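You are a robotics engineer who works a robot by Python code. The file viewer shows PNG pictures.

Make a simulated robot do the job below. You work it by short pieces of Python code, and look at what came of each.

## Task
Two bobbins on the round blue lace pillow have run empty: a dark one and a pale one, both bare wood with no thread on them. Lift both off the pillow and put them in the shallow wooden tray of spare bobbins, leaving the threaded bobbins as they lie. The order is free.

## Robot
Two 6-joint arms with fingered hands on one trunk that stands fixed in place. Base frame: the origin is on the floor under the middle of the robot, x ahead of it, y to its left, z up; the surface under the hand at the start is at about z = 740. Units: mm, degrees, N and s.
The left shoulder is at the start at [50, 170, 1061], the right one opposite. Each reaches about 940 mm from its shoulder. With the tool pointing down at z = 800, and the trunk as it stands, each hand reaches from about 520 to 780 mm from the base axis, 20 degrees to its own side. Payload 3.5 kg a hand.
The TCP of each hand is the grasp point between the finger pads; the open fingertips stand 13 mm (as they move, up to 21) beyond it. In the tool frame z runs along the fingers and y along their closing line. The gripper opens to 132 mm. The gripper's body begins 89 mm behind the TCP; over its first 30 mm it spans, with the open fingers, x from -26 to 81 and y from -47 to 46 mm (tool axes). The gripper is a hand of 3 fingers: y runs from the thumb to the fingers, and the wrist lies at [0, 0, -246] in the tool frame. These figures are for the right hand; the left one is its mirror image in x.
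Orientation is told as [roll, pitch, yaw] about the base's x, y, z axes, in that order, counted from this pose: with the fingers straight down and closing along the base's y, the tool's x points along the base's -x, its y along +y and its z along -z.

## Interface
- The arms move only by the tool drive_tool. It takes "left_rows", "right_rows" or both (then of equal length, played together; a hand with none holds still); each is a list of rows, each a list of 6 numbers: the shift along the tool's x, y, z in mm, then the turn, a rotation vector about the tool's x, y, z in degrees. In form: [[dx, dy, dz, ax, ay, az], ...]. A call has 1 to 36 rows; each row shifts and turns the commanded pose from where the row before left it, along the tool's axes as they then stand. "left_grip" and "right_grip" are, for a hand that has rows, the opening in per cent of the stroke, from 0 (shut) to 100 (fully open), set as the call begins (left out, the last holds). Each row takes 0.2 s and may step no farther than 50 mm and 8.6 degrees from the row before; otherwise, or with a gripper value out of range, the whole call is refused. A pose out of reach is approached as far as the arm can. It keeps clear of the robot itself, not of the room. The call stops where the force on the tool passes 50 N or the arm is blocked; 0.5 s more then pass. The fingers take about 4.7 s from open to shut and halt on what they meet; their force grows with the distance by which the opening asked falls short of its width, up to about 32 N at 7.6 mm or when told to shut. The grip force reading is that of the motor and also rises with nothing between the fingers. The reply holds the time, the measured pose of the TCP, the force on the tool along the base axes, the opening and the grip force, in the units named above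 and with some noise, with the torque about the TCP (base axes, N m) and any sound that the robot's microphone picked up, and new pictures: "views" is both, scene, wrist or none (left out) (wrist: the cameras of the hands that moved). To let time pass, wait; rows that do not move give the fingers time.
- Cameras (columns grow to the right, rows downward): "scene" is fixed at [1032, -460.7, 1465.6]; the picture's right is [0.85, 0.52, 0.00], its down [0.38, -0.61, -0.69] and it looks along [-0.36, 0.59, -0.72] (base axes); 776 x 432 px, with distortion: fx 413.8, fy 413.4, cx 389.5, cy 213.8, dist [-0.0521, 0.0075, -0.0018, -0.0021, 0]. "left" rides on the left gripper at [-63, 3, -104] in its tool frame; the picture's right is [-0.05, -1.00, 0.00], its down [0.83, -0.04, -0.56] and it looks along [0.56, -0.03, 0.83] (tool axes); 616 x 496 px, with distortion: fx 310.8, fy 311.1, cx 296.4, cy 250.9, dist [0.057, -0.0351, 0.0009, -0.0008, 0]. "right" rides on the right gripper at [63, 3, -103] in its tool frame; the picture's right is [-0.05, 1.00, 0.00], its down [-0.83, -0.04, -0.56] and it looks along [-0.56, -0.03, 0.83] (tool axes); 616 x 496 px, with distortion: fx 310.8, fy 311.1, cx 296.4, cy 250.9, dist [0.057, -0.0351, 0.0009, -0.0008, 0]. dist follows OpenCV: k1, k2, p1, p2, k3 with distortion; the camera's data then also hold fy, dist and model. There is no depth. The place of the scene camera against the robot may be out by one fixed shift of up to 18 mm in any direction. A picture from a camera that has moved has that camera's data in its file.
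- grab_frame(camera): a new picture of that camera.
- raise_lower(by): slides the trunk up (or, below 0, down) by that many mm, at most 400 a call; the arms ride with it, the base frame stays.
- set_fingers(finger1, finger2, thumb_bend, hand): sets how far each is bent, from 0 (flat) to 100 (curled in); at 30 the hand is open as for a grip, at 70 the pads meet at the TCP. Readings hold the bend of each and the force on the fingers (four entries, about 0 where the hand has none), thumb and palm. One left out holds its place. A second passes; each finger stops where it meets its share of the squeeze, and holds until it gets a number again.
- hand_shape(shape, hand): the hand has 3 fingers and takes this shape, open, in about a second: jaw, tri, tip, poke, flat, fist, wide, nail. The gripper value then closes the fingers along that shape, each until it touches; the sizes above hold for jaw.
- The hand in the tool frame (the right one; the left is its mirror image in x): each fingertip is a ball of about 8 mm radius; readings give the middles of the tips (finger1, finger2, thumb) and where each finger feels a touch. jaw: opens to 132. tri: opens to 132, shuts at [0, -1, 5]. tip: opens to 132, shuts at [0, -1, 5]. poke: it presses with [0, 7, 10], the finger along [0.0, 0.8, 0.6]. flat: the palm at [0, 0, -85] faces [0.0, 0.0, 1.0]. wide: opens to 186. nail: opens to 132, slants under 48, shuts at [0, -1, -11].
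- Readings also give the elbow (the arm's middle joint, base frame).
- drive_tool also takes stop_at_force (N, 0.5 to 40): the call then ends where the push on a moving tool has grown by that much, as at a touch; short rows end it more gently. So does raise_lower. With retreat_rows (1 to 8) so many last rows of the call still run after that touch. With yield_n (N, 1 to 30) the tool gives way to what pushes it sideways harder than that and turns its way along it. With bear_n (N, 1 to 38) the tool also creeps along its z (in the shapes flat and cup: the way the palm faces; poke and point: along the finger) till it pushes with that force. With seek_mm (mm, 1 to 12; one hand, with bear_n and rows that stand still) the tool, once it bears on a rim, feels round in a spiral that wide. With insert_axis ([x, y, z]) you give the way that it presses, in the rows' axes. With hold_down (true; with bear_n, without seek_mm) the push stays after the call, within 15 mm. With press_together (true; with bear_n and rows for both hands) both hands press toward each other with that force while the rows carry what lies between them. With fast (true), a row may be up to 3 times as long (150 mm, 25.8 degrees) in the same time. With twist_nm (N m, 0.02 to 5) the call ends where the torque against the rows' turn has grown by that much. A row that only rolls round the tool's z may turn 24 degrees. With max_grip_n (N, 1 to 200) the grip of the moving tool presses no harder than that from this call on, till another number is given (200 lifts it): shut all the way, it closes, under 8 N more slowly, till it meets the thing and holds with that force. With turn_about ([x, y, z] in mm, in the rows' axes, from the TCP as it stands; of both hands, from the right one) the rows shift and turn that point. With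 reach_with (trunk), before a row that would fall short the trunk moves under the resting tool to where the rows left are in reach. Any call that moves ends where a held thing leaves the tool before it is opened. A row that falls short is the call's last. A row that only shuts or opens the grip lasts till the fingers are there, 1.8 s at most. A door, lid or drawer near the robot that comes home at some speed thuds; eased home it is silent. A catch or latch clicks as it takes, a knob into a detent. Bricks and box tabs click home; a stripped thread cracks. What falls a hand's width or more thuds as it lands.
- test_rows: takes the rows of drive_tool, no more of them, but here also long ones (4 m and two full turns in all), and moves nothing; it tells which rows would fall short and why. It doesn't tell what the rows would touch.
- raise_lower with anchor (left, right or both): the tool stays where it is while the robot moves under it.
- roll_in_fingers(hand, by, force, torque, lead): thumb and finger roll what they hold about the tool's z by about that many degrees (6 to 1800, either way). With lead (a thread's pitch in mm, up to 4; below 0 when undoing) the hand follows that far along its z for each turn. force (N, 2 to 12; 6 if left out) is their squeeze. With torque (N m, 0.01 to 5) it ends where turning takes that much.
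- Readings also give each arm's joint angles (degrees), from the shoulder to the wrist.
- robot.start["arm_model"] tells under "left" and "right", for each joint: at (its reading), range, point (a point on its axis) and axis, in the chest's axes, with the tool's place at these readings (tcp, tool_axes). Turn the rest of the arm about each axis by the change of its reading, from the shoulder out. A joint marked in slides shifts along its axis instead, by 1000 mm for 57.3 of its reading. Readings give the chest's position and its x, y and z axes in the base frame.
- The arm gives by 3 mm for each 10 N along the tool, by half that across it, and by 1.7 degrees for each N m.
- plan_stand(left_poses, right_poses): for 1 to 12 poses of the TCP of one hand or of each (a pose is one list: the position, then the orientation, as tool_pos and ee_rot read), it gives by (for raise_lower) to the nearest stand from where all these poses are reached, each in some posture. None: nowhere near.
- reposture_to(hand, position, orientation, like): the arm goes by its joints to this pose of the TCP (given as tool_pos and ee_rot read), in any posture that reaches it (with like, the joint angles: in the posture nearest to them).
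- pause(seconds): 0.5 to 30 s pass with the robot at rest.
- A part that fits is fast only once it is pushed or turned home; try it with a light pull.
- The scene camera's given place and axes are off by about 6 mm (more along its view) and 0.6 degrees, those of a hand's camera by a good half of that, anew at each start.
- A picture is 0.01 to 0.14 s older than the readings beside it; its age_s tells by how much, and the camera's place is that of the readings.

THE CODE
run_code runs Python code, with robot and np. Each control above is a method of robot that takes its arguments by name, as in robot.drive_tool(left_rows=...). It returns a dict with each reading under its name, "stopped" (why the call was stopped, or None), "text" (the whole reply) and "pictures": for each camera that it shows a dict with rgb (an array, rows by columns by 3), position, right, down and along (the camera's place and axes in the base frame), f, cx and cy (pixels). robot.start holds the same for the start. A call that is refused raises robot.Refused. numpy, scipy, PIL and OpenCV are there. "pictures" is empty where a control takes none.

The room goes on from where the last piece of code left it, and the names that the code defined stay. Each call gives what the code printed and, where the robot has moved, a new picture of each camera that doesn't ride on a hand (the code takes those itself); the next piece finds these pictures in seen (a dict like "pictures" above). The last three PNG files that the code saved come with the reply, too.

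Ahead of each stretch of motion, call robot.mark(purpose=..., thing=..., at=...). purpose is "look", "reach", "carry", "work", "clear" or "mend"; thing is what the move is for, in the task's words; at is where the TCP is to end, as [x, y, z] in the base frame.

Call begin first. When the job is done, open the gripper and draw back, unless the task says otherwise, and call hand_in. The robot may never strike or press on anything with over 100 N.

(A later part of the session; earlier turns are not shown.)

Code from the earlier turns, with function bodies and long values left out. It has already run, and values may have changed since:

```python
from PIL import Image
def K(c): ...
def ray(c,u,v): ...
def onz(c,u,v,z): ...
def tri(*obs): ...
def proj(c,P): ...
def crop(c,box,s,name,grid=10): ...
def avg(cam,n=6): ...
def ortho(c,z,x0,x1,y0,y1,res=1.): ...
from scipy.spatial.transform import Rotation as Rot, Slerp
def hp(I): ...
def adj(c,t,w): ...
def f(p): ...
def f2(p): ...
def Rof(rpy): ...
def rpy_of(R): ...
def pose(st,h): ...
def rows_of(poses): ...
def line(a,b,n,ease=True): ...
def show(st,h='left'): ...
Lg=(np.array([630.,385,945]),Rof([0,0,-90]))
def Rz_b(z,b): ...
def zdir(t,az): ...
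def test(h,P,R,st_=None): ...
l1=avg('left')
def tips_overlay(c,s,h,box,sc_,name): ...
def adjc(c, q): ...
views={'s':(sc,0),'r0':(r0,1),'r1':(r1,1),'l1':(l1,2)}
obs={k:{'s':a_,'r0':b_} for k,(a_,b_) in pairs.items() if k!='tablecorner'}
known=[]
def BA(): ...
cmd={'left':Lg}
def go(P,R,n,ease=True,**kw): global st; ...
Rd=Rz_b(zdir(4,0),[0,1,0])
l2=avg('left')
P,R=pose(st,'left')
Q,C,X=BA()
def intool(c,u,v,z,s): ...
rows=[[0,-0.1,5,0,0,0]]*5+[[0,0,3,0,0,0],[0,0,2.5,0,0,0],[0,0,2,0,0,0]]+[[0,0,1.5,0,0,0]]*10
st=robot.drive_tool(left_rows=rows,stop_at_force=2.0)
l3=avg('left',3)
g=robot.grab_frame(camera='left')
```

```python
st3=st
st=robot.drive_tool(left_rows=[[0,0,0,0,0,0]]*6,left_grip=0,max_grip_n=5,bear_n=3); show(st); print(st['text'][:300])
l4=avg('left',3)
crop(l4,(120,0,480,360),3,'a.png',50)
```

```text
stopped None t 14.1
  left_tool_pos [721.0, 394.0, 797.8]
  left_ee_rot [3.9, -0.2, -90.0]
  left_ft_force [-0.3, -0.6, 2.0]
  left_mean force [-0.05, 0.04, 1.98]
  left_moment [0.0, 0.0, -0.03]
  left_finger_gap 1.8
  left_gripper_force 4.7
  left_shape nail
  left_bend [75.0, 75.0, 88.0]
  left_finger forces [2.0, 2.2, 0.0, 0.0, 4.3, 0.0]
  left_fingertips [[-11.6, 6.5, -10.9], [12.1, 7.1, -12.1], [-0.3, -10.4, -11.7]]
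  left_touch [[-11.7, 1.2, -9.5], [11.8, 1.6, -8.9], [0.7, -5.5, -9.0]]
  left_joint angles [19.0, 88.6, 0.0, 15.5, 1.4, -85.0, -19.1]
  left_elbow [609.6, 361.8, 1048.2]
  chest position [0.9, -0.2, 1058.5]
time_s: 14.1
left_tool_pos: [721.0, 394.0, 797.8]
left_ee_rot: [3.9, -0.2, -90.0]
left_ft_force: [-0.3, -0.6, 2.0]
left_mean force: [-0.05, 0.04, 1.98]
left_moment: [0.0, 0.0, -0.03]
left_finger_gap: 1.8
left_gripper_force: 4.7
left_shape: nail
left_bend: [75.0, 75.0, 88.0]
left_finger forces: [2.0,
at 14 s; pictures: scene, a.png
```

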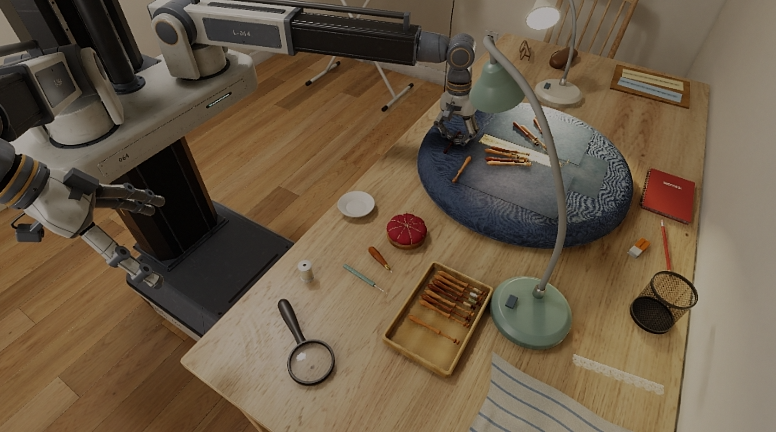

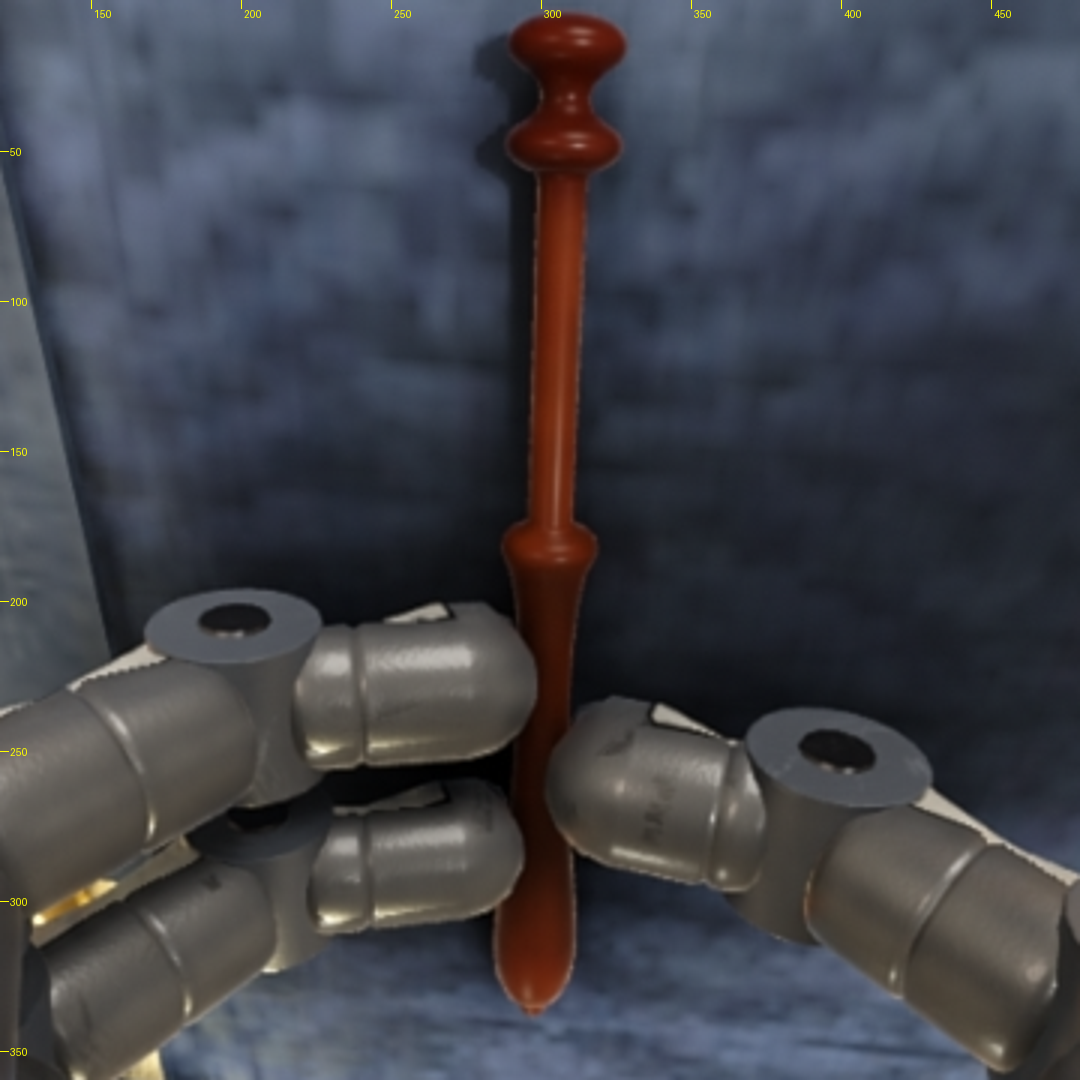

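```python
st4=st
cmd['left']=pose(st,'left')
robot.mark(purpose='carry',thing='dark empty bobbin',at=[885,-132,772])
st=robot.drive_tool(left_rows=[[0,0,-8,0,0,0]]*6); show(st)
cmd['left']=pose(st,'left')
l5=avg('left',3)
crop(l5,(0,0,616,496),2,'a.png',50)
```

```text
stopped None t 15.7
  left_tool_pos [716.8, 394.2, 843.3]
  left_ee_rot [3.9, -0.2, -90.0]
  left_ft_force [-0.3, 0.5, -0.4]
  left_moment [0.05, -0.02, 0.01]
  left_finger_gap 1.3
  left_gripper_force 4.9
  left_shape nail
  left_bend [75.0, 75.0, 88.0]
  left_finger forces [1.3, 1.7, 0.0, 0.0, 3.2, 0.0]
  left_fingertips [[-11.6, 6.5, -10.9], [12.1, 7.1, -12.1], [-0.3, -10.4, -11.7]]
  left_touch [[-13.4, 0.6, -4.5], [13.3, 1.3, -6.9], [1.9, -4.6, -5.9]]
  left_joint angles [19.1, 92.5, 0.0, 15.3, 1.4, -88.9, -19.1]
  left_elbow [603.7, 359.3, 1086.1]
  chest position [1.1, -0.1, 1058.5]
at 16 s; pictures: scene, a.png
```

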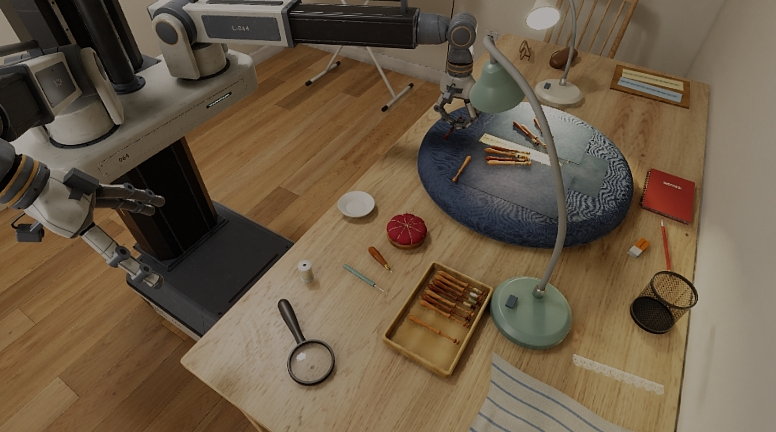

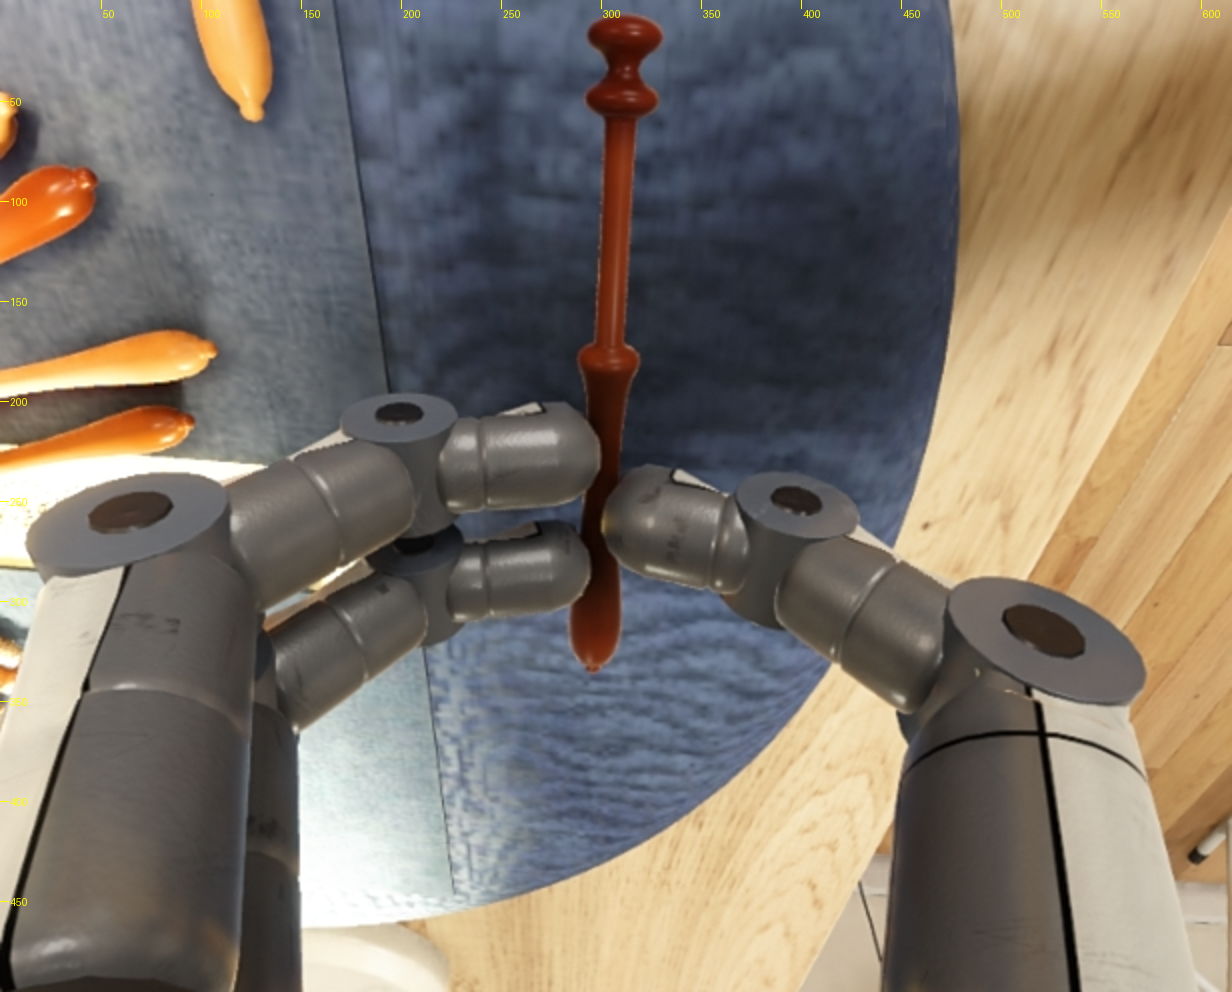

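```python
def Rplace(t,az,phi):
    z=zdir(t,az);h=np.array([np.cos(np.radians(phi)),np.sin(np.radians(phi)),0])
    b=h+np.array([0,0,1.])*(-(h@z)/z[2]);return Rz_b(z,-b)
BUTT=np.array([41,-2,-6.])
Rp=Rplace(53,-19,-1)
Pp=np.array([855,-132,747.])-Rp@BUTT
print(Pp,rpy_of(Rp),Rp)
def bowed(a,b,n,bow):
    L=line(a,b,n);D=np.linalg.norm(b[0]-a[0])
    return [(p+np.array(bow)*np.sin(np.pi*np.linalg.norm(p-a[0])/D),R) for p,R in L]
sh_ax=np.array([847,225,1058.])-np.array([835,205,1125.]);sh_ax/=np.linalg.norm(sh_ax)
e1=np.cross(sh_ax,[1,0,0]);e1/=np.linalg.norm(e1);e2=np.cross(sh_ax,e1)
shade=np.array([np.array([847,225,1058.])-sh_ax*h+r*(np.cos(a)*e1+np.sin(a)*e2) for h,r in ((0,58),(35,32),(70,20),(130,10)) for a in np.linspace(0,6.28,30)])
body=[([0,0,-246],55),([0,0,-200],40),([0,0,-160],36),([0,20,-115],35),([0,-20,-115],35),([-65,0,-112],30),([0,55,-45],28)]
def clear(path):
    return [round(min(np.linalg.norm(shade-(p+R@np.array(c)),axis=1).min()-r for c,r in body)) for p,R in path]
def wd(path,zs=1060): return [round(np.linalg.norm(p-246*R[:,2]-[50,170,zs])) for p,R in path]
hov=(Pp+[0,0,75],Rp)
path=bowed(cmd['left'],hov,22,[-25,0,18])
print(clear(path));print(wd(path))
rows=rows_of(path);print(np.linalg.norm(np.array(rows)[:,:3],axis=1).max(),np.linalg.norm(np.array(rows)[:,3:],axis=1).max())
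print(robot.test_rows(left_rows=rows)['text'])
```

```text
[ 885.40949719 -132.07334477  775.21802794] [-14.28775687 -51.60903135  -1.        ] [[-0.62092966  0.21031651  0.75512471]
 [ 0.01083837  0.96554502 -0.26001029]
 [-0.78379136 -0.15326378 -0.60181502]]
[114, 108, 102, 93, 80, 69, 58, 50, 45, 46, 51, 57, 65, 75, 87, 101, 118, 136, 155, 174, 192, 208, 221]
[689, 685, 681, 676, 671, 665, 658, 652, 645, 639, 635, 631, 629, 629, 631, 636, 642, 649, 658, 668, 677, 687, 695]
31.47040368806417 5.323277313940859
every row is in reach
left fingertips at the last pose, as now bent (base frame): [[887.0, -123.0, 864.0], [872.0, -122.0, 845.0], [875.0, -140.0, 858.0]]
at 16 s; pictures: scene
```

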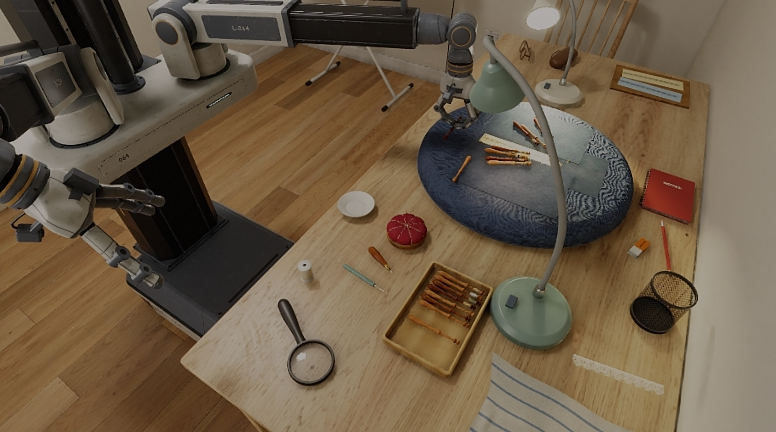

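```python
st=robot.drive_tool(left_rows=rows); show(st); cmd['left']=hov; st6=st
l6=avg('left',4);s6=avg('scene',4);r6=avg('right',4)
crop(l6,(0,0,616,496),2,'a.png',50)
crop(s6,(330,180,510,390),5,'b.png')
```

```text
stopped None t 21.1
  left_tool_pos [885.5, -130.6, 848.1]
  left_ee_rot [-13.8, -51.9, -1.4]
  left_ft_force [0.4, -0.7, 0.1]
  left_moment [0.03, -0.02, -0.02]
  left_finger_gap 1.3
  left_gripper_force 5.1
  left_shape nail
  left_bend [75.0, 75.0, 88.0]
  left_finger forces [1.3, 2.0, 0.1, 0.1, 3.3, 0.0]
  left_fingertips [[-11.6, 6.5, -10.9], [12.1, 7.1, -12.1], [-0.3, -10.4, -11.7]]
  left_touch [[-14.9, 0.7, -5.0], [13.2, 0.4, -6.4], [3.0, -4.9, -6.4]]
  left_joint angles [-20.1, 84.7, 0.0, 15.6, -2.1, -31.5, 103.2]
  left_elbow [602.3, -34.1, 1007.8]
  chest position [1.0, -0.6, 1060.2]
at 21 s; pictures: scene, a.png, b.png
```

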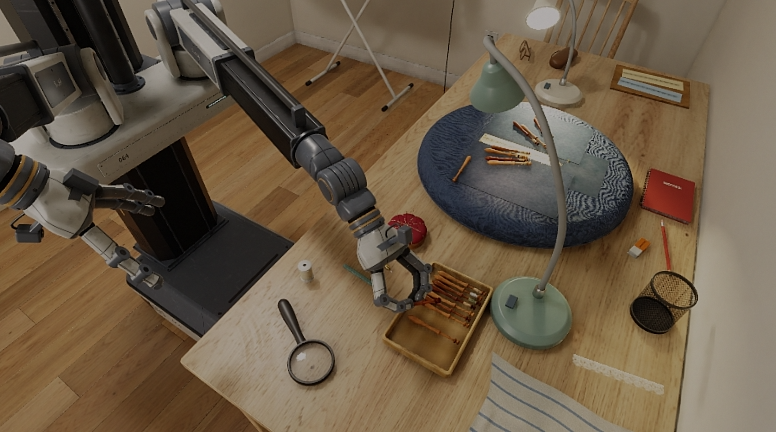

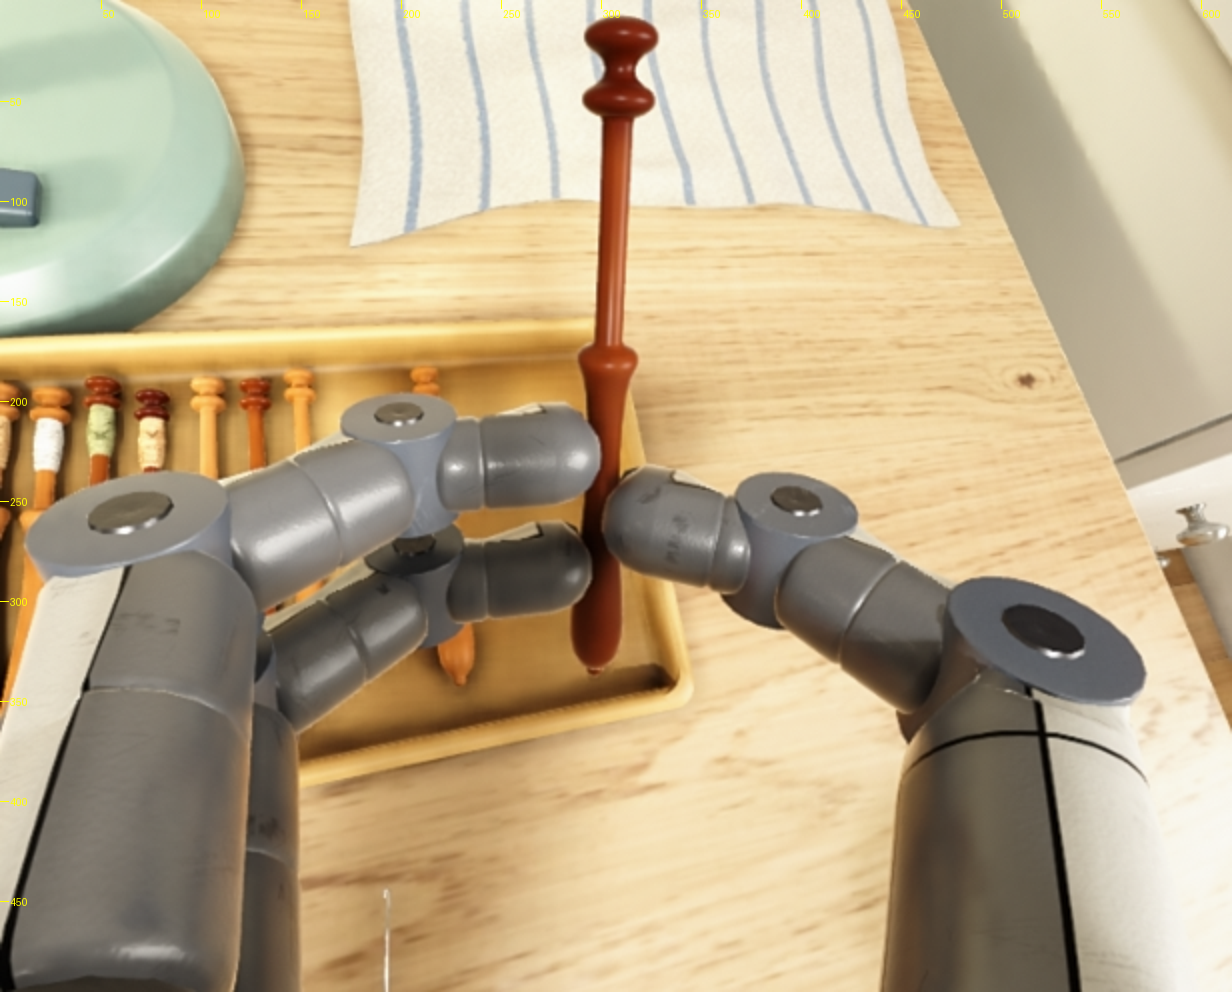

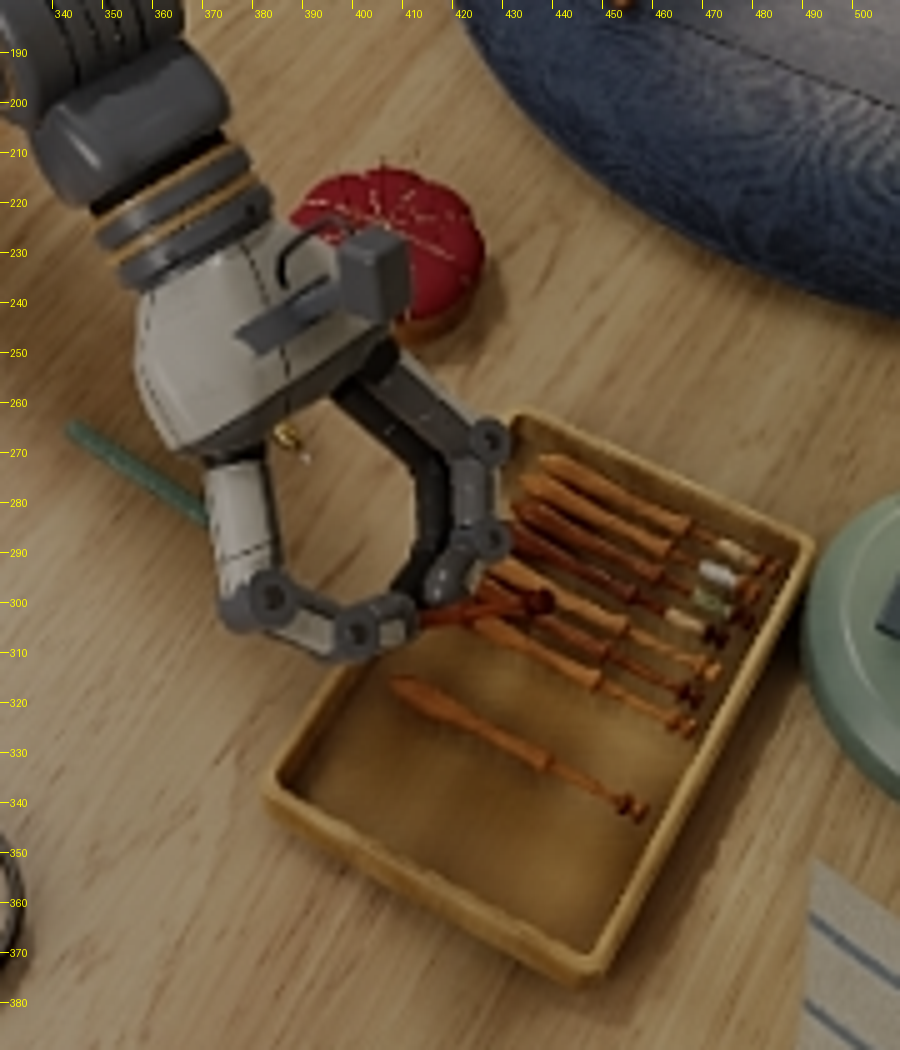

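```python
views['l6']=(l6,2);views['l3']=(l3,2)
obs['dark head']['l3']=(306,5);obs['dark butt']['l3']=(287.5,336);obs['dark collar']['l3']=(296.5,182);obs['tack']['l3']=(155,348.5)
obs['bob butt']['l6']=(230,342);obs['bob head']['l6']=(212,183);obs['knot']['l6']=(513,190);obs['tray nearR']['l6']=(341,346.5)
obs['hooktip']={'s':(386,292.7),'l6':(193,445),'r0':(319,222)}
obs['clothc']={'s':(492.7,351),'l6':(175.5,123),'r0':(316.5,329)}
Q,C,X=BA()
for n in X:
    if 'l6' in obs[n] or 'l3' in obs[n]: print(n,X[n].round(1),{v:(proj(C[v],X[n])[0]-u).round(1).tolist() for v,u in obs[n].items()})
P,R=pose(st3,'left');print([(R.T@(X[n]-P)).round(1) for n in ('dark head','dark butt')])
c=C['l6']
print('near rim',[onz(c,*u,761).round(1) for u in [(160,383),(250,365),(320,350)]])
print('far rim',[onz(c,*u,761).round(1) for u in [(100,167),(200,163.5),(290,161)]])
print('far floor',[onz(c,*u,746).round(1) for u in [(100,183),(250,180),(285,179)]])
P,R=pose(st,'left');print('butt',P+R@BUTT,'head',P+R@[-68,-2,-5],tri((C['s'],438.5,299.5),(c,310.5,10)))
Image.fromarray(ortho(c,750,820,1000,-200,0,.2)).save('a.png')
crop(r6,(150,150,350,330),6,'b.png')
```

```text
[ -1.78  12.04  -8.5   -0.3    0.36  -0.05  -0.4    0.35  -5.62  -0.49   0.08  -0.35  -2.44  -1.82   5.12   0.11   0.98  -0.06 740.71] 2.173997874675202
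tray nearR [ 843.8 -171.2  761.1] {'s': [-0.3, -0.0], 'r0': [0.7, -0.2], 'l6': [0.6, -0.4]}
bob butt [ 859.  -105.5  750.7] {'s': [-0.1, -0.4], 'r0': [0.2, -0.3], 'l6': [0.3, -0.5]}
bob head [ 968.3 -106.   751.4] {'s': [0.2, -0.2], 'r0': [-0.2, -0.3], 'l6': [-0.0, -0.3]}
knot [ 947.3 -371.5  742.2] {'r0': [-0.8, -0.1], 'r1': [-0.1, 0.5], 'l6': [-1.1, 0.5]}
dark head [721.2 325.7 806.1] {'s': [0.4, 0.6], 'r1': [0.5, 0.3], 'l1': [-0.4, -1.4], 'l2': [-1.7, -2.5], 'l3': [1.3, 2.3]}
dark butt [720.2 434.8 807.6] {'s': [0.7, 0.0], 'r1': [0.5, 0.6], 'l1': [0.2, 0.4], 'l2': [-1.0, -0.7], 'l3': [0.8, -0.0]}
tack [759.9 411.7 836.6] {'s': [-7.0, -10.5], 'l1': [3.7, 1.4], 'l3': [-1.6, -0.8]}
dark collar [720.8 367.6 806.4] {'l1': [0.3, 0.6], 'l2': [-1.8, -1.2], 'l3': [1.0, 0.5]}
hooktip [808.3 -79.6 746.1] {'s': [5.9, 2.3], 'l6': [0.1, 1.5], 'r0': [-0.1, 0.3]}
clothc [1028.3  -84.9  740.9] {'s': [-0.5, 0.2], 'l6': [-0.4, -1.1], 'r0': [0.0, -0.6]}
[array([-69.1,   1.1,  -6.2]), array([40. ,  0.2, -8.4])]
near rim [array([844.5, -67.2, 761. ]), array([ 843.8, -114.6,  761. ]), array([ 844. , -157.1,  761. ])]
far rim [array([977.6, -40.1, 761. ]), array([977.8, -99.7, 761. ]), array([ 977.1, -162.8,  761. ])]
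far floor [array([975.4, -35. , 746. ]), array([ 972.1, -133.7,  746. ]), array([ 971.3, -160.6,  746. ])]
butt [ 855.23733718 -130.37161687  819.72537964] head [ 923.23233426 -132.27198349  904.90207235] (array([ 925.3, -132.4,  900.7]), [1.0, 1.0])
at 21 s; pictures: a.png, b.png
```

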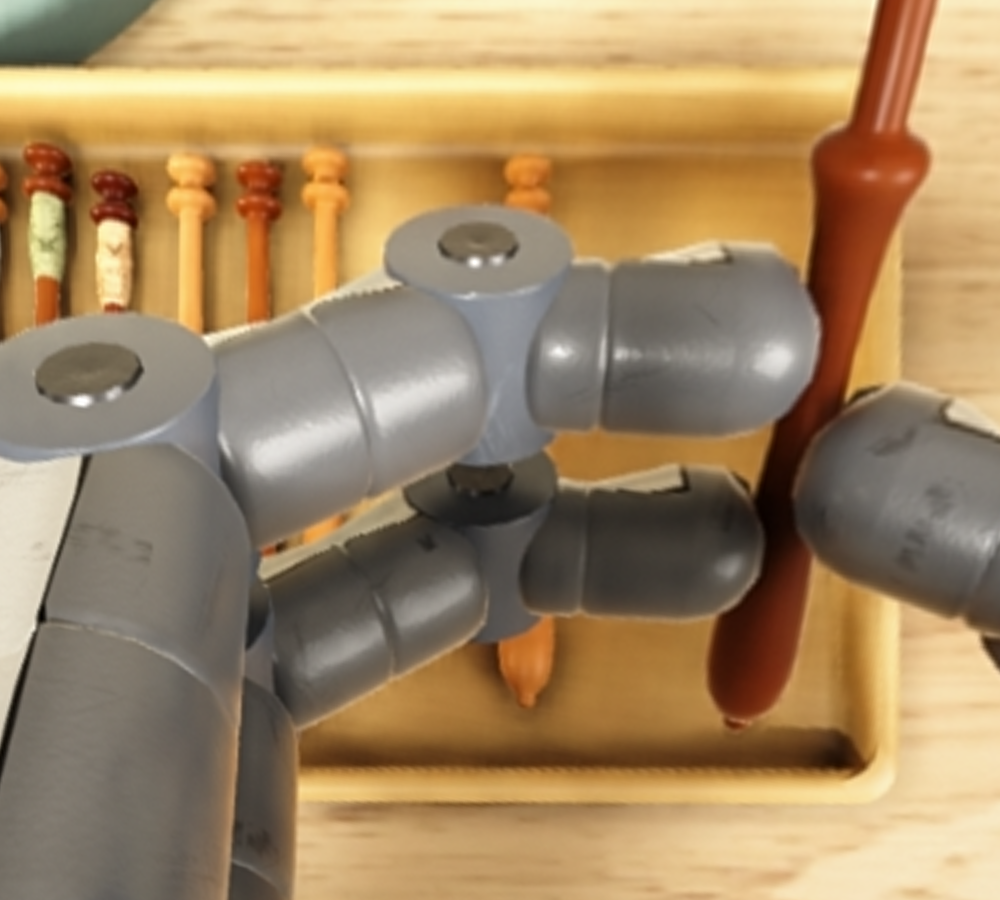

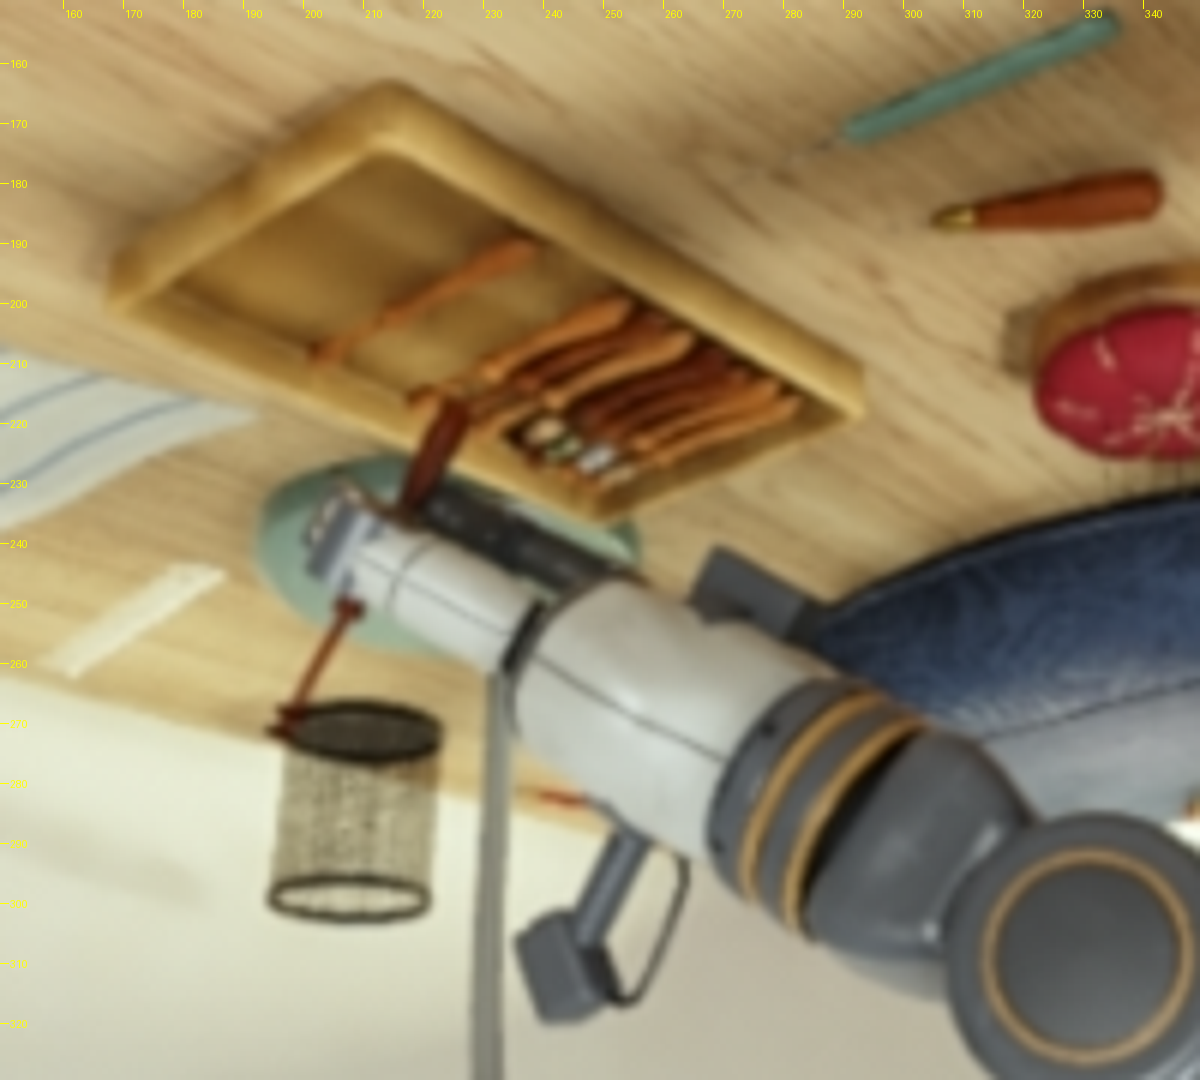

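```python
del obs['tack']['l3']; del obs['hooktip']['s']
Q,C,X=BA()
bt=tri((adjc(r6,Q[1]),225.7,215.3),(C['l6'],297.5,336));print(bt,X['bob butt'],X['bob head'])
assert abs(bt[0][0]-855)<4 and abs(bt[0][2]-820)<4
by=-(0.5*(bt[0][2]+819.7)-746.0);print(by)
st=robot.raise_lower(by=float(by),stop_at_force=1.5); show(st); st7=st
l7=avg('left',4);s7=avg('scene',4);r7=avg('right',4)
crop(l7,(0,0,616,496),2,'a.png',50)
crop(s7,(330,230,510,390),6,'b.png')
crop(r7,(150,170,310,300),7,'c.png')
```

```text
[ -2.81  11.43  -8.13  -0.35   0.43  -0.    -0.41   0.23  -5.68  -0.47   0.08  -0.31  -2.1   -1.59   6.02   0.22   0.88  -0.08 740.56] 1.567808888817846
(array([ 854.6, -134. ,  817.3]), [1.8, 1.8]) [ 859.16237951 -105.61858204  750.46621958] [ 968.15738024 -106.13349158  751.36041112]
-72.5
stopped None t 26.1
  left_tool_pos [886.2, -130.9, 776.9]
  left_ee_rot [-13.7, -51.9, -1.4]
  left_ft_force [0.2, 0.8, -0.2]
  left_moment [-0.01, -0.03, 0.0]
  left_finger_gap 1.3
  left_gripper_force 5.0
  left_shape nail
  left_bend [75.0, 75.0, 88.0]
  left_finger forces [1.8, 2.1, 0.0, 0.1, 3.6, 0.0]
  left_fingertips [[-11.6, 6.5, -10.9], [12.1, 7.1, -12.1], [-0.3, -10.4, -11.7]]
  left_touch [[-12.2, 0.5, -5.0], [13.6, 0.7, -5.7], [1.6, -4.8, -7.1]]
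  left_joint angles [-20.1, 84.8, 0.0, 15.7, -2.0, -31.5, 103.2]
  left_elbow [605.3, -31.7, 937.0]
  chest position [1.1, 0.3, 987.7]
at 26 s; pictures: scene, a.png, b.png, c.png
```

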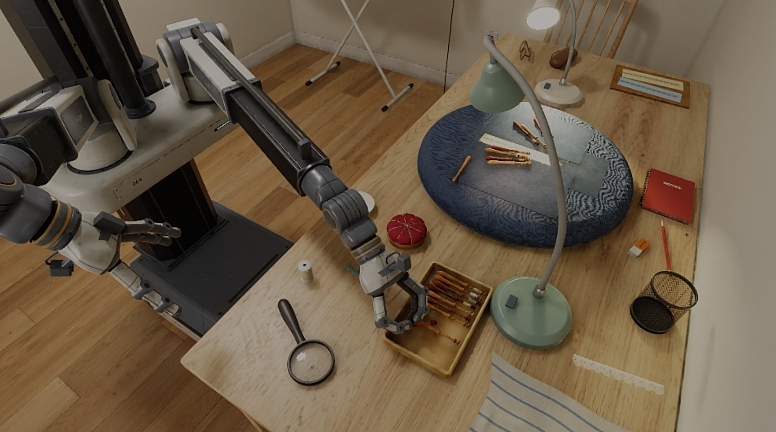

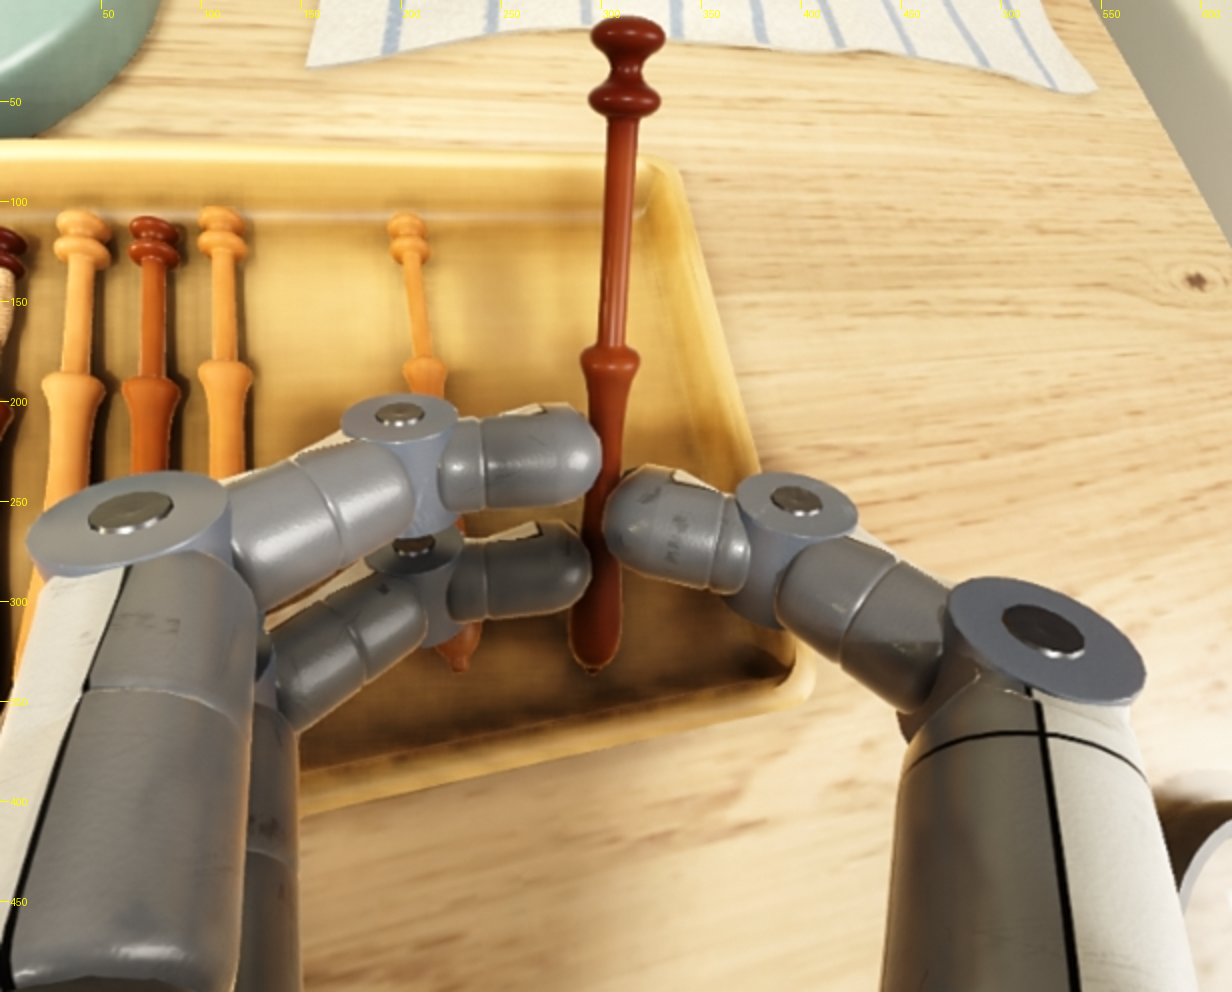

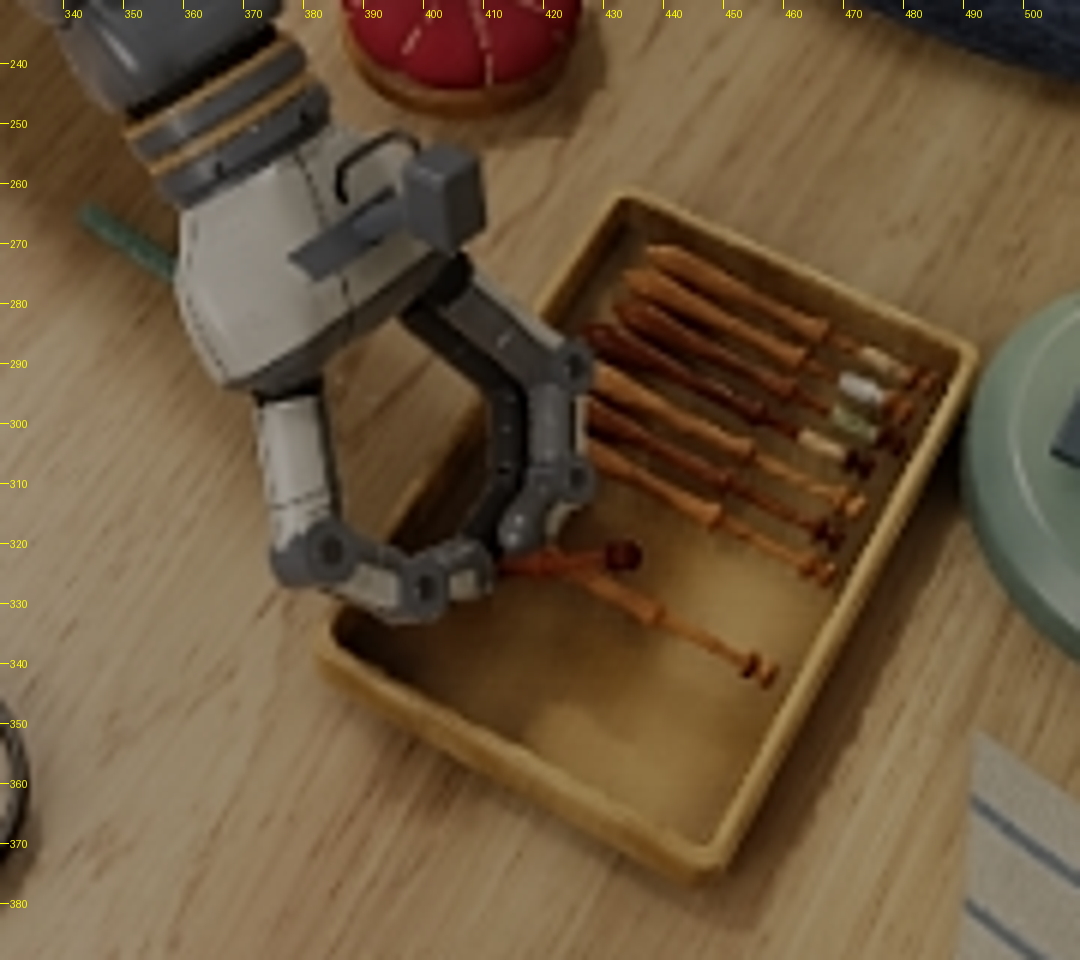

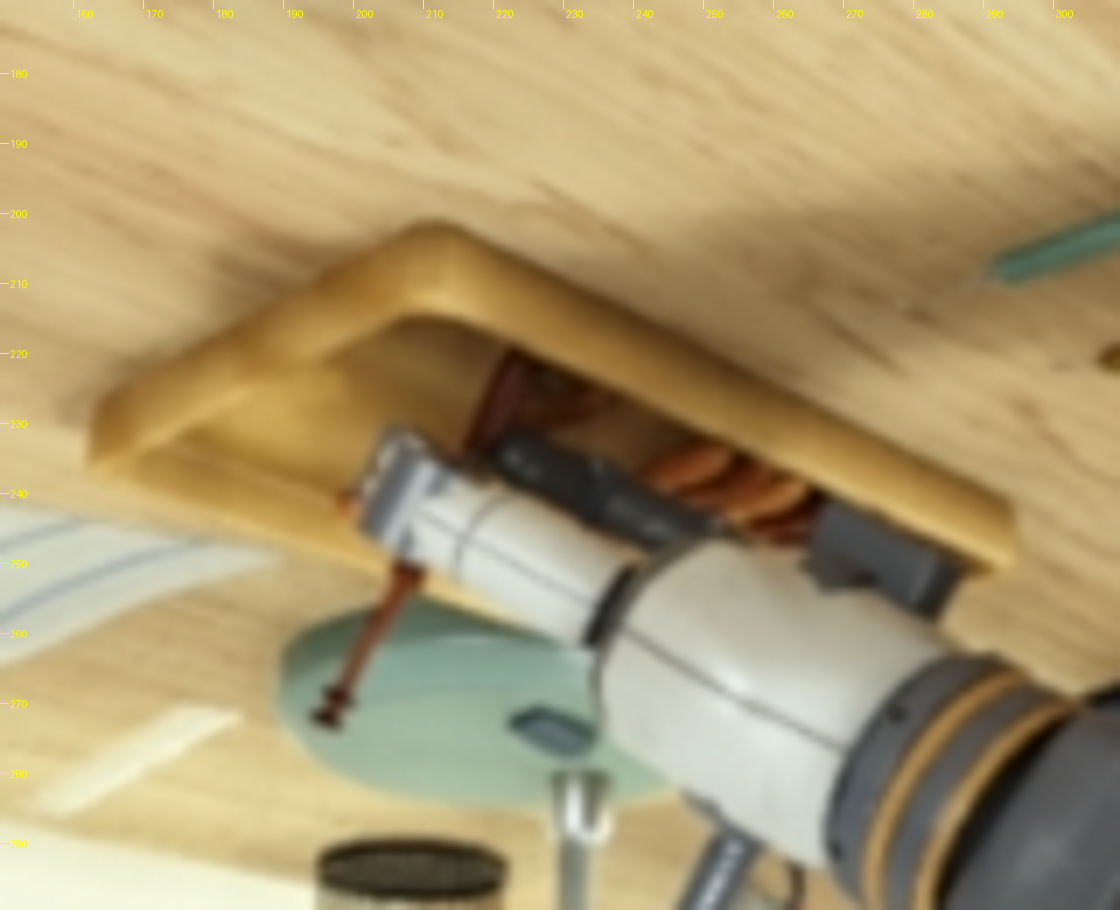

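```python
robot.mark(purpose='clear',thing='dark empty bobbin',at=[886,-131,848])
st=robot.drive_tool(left_rows=[[0,0,0,0,0,0]]*2,left_grip=16); show(st); print([x for x in st['text'].split('\n') if not x.startswith(('left_','right_','chest'))])
l8=avg('left',4);s8=avg('scene',4)
crop(l8,(0,0,616,496),2,'a.png',50)
crop(s8,(330,230,510,390),6,'b.png')
```

```text
stopped None t 27.7
  left_tool_pos [886.2, -130.9, 776.8]
  left_ee_rot [-13.7, -51.9, -1.4]
  left_ft_force [0.2, 0.6, -0.8]
  left_mean force [-0.05, -0.17, -0.06]
  left_moment [-0.01, -0.01, 0.0]
  left_finger_gap 19.0
  left_gripper_force 0.2
  left_shape nail
  left_bend [69.0, 70.0, 53.0]
  left_finger forces [0.0, 0.0, 0.0, 0.1, 0.0, 0.1]
  left_fingertips [[-12.4, 18.7, -11.2], [12.4, 18.0, -11.3], [0.5, -19.0, -12.3]]
  left_joint angles [-20.1, 84.7, 0.0, 15.7, -2.0, -31.5, 103.2]
  left_elbow [603.5, -32.2, 935.6]
  chest position [1.0, 0.3, 987.6]
['time_s: 27.7', "left joints allow a turn about the tool's z of: [270.0, -70.0]", 'trunk travel left (down, up): [-473.0, 237.0]']
at 28 s; pictures: scene, a.png, b.png
```

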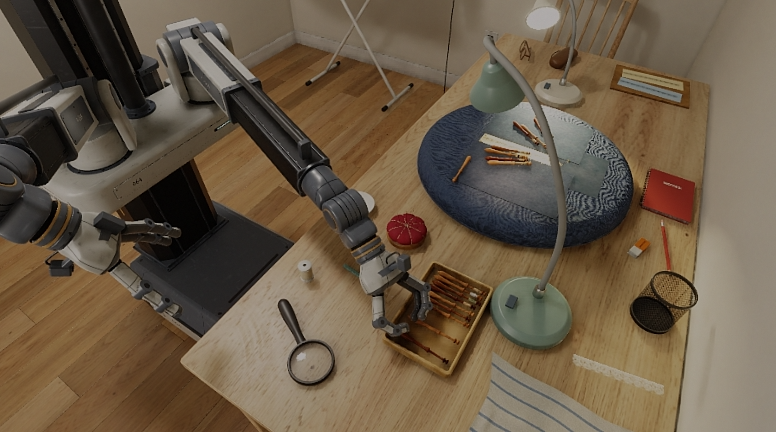

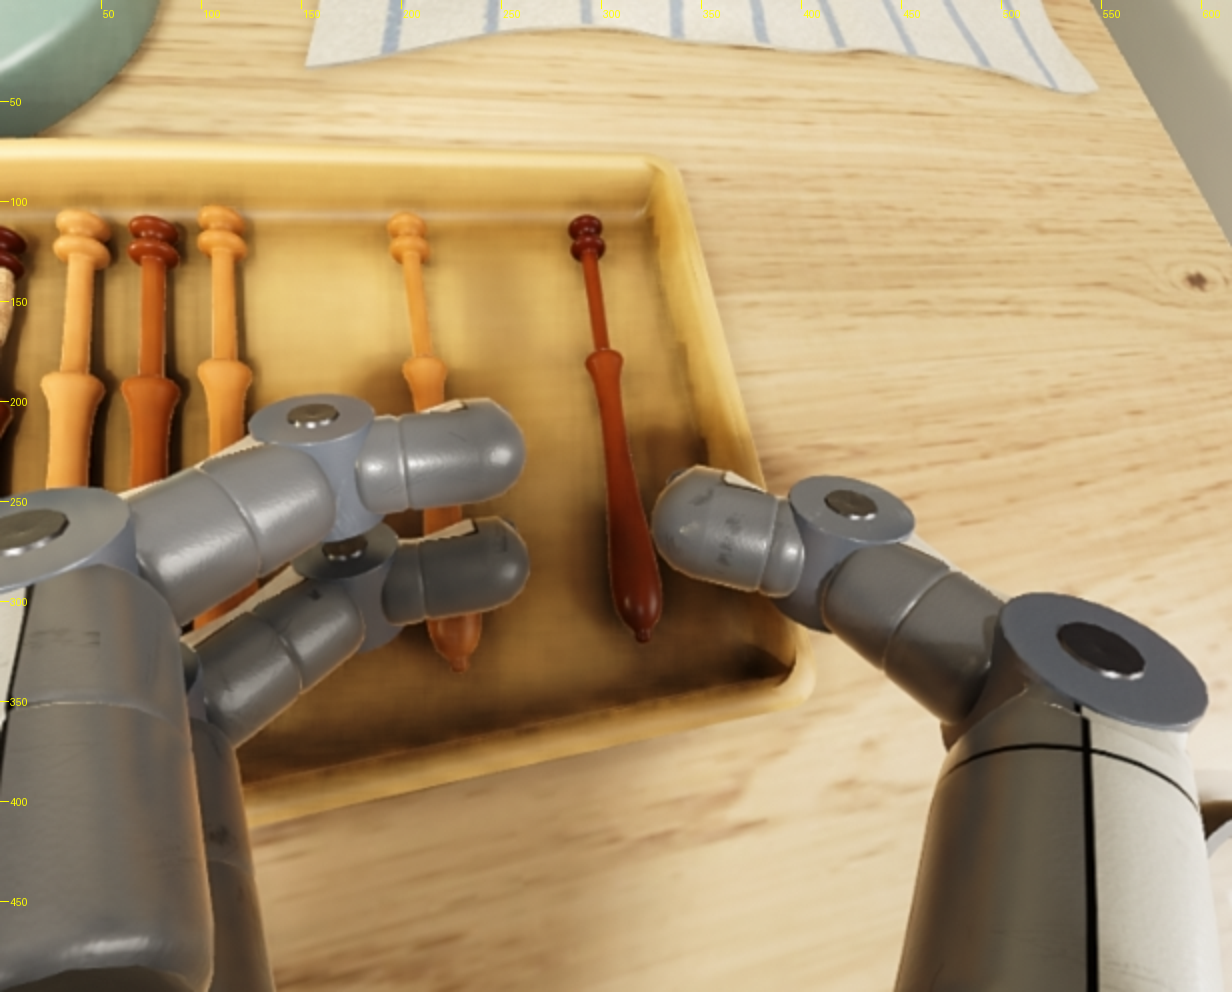

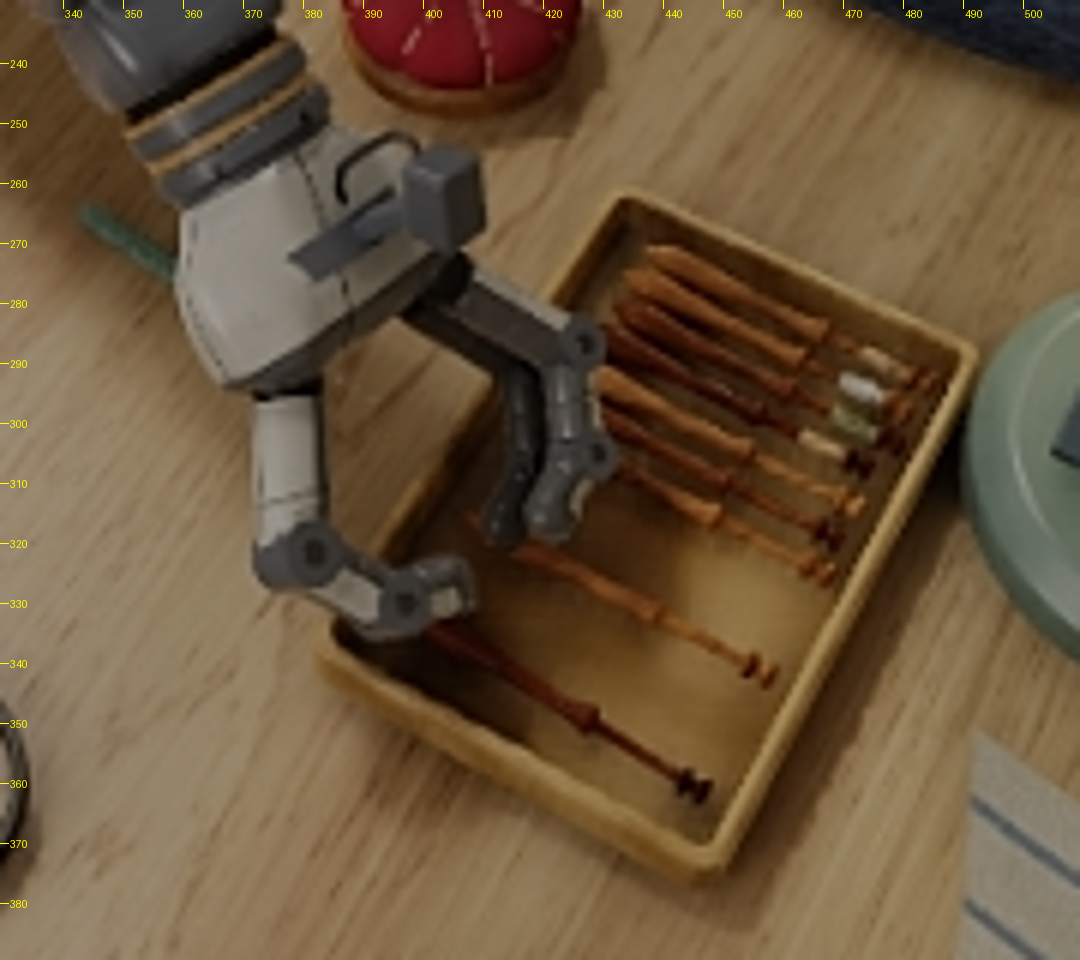

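```python
print(X['pale head'],X['pale butt'],X['shade top'],tri((C['s'],497,93),(C['r1'],352,375)), 'nearest threaded',onz(C['s'],486.5,161.5,810).round(),onz(C['s'],493,164,806).round())
bdir=X['pale butt']-X['pale head'];bdir[2]=0;bdir/=np.linalg.norm(bdir);azb=np.degrees(np.arctan2(bdir[1],bdir[0]))-90;print(azb)
Rq=Rz_b(zdir(13.5,azb),bdir)
G=X['pale butt']-37*bdir
Pq=G-Rq@np.array([0,-1.5,-6.5]);print(Pq)
hq=(Pq-35*Rq[:,2],Rq)
def bez(a,b,c1,c2,n,rs=(0,1)):
    t=np.linspace(0,1,400)[:,None];Pz=(1-t)**3*a[0]+3*(1-t)**2*t*np.array(c1)+3*(1-t)*t**2*np.array(c2)+t**3*b[0]
    L=np.r_[0,np.cumsum(np.linalg.norm(np.diff(Pz,axis=0),axis=1))];L/=L[-1]
    s=np.linspace(0,1,n+1);s=0.5*s+0.5*(3*s**2-2*s**3);sl=Slerp([0,1],Rot.from_matrix([a[1],b[1]]))
    return [(np.array([np.interp(x,L,Pz[:,k]) for k in range(3)]),sl(np.clip((x-rs[0])/(rs[1]-rs[0]),0,1)).as_matrix()) for x in s]
cmd['left']=(hov[0]+[0,0,-72.5],hov[1])
path=bez(cmd['left'],hq,[870,-128,890],[765,170,865],22,(0.08,1))
print([p.round().tolist() for p,R in path]);print(clear(path+[(Pq,Rq)]));print(wd(path+[(Pq,Rq)],989))
rows=rows_of(path);print(np.linalg.norm(np.array(rows)[:,:3],axis=1).max(),np.linalg.norm(np.array(rows)[:,3:],axis=1).max())
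print(robot.test_rows(left_rows=rows+[[0,0,37,0,0,0]])['text'])
```

```text
[789.29262796 233.41022589 808.51146214] [784.19817044 342.96506516 808.98796076] [ 836.41342441  209.18129405 1127.71924159] (array([ 849.9,  230.6, 1060.9]), [0.5, 0.5]) nearest threaded [831. 340. 810.] [847. 345. 806.]
2.6624181596143472
[788.88960378 306.14324106 803.01772432]
[[885.0, -132.0, 778.0], [883.0, -130.0, 790.0], [880.0, -125.0, 804.0], [874.0, -114.0, 817.0], [868.0, -99.0, 829.0], [860.0, -81.0, 838.0], [853.0, -60.0, 846.0], [845.0, -37.0, 851.0], [837.0, -13.0, 856.0], [829.0, 13.0, 858.0], [821.0, 39.0, 860.0], [814.0, 66.0, 861.0], [807.0, 93.0, 861.0], [800.0, 120.0, 860.0], [795.0, 146.0, 858.0], [790.0, 172.0, 856.0], [786.0, 196.0, 854.0], [783.0, 219.0, 851.0], [781.0, 241.0, 848.0], [779.0, 261.0, 845.0], [779.0, 278.0, 842.0], [780.0, 293.0, 839.0], [781.0, 306.0, 837.0]]
[241, 236, 228, 216, 198, 178, 158, 138, 120, 102, 87, 73, 61, 49, 40, 35, 31, 31, 32, 34, 35, 35, 35, 28]
[695, 691, 685, 677, 671, 664, 658, 653, 650, 648, 647, 647, 649, 652, 655, 659, 663, 668, 673, 678, 683, 688, 692, 697]
27.75741279343111 5.531017741457214
every row is in reach
left fingertips at the last pose, as now bent (base frame): [[806.0, 294.0, 816.0], [804.0, 318.0, 816.0], [768.0, 305.0, 808.0]]
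at 28 s; pictures: scene
```

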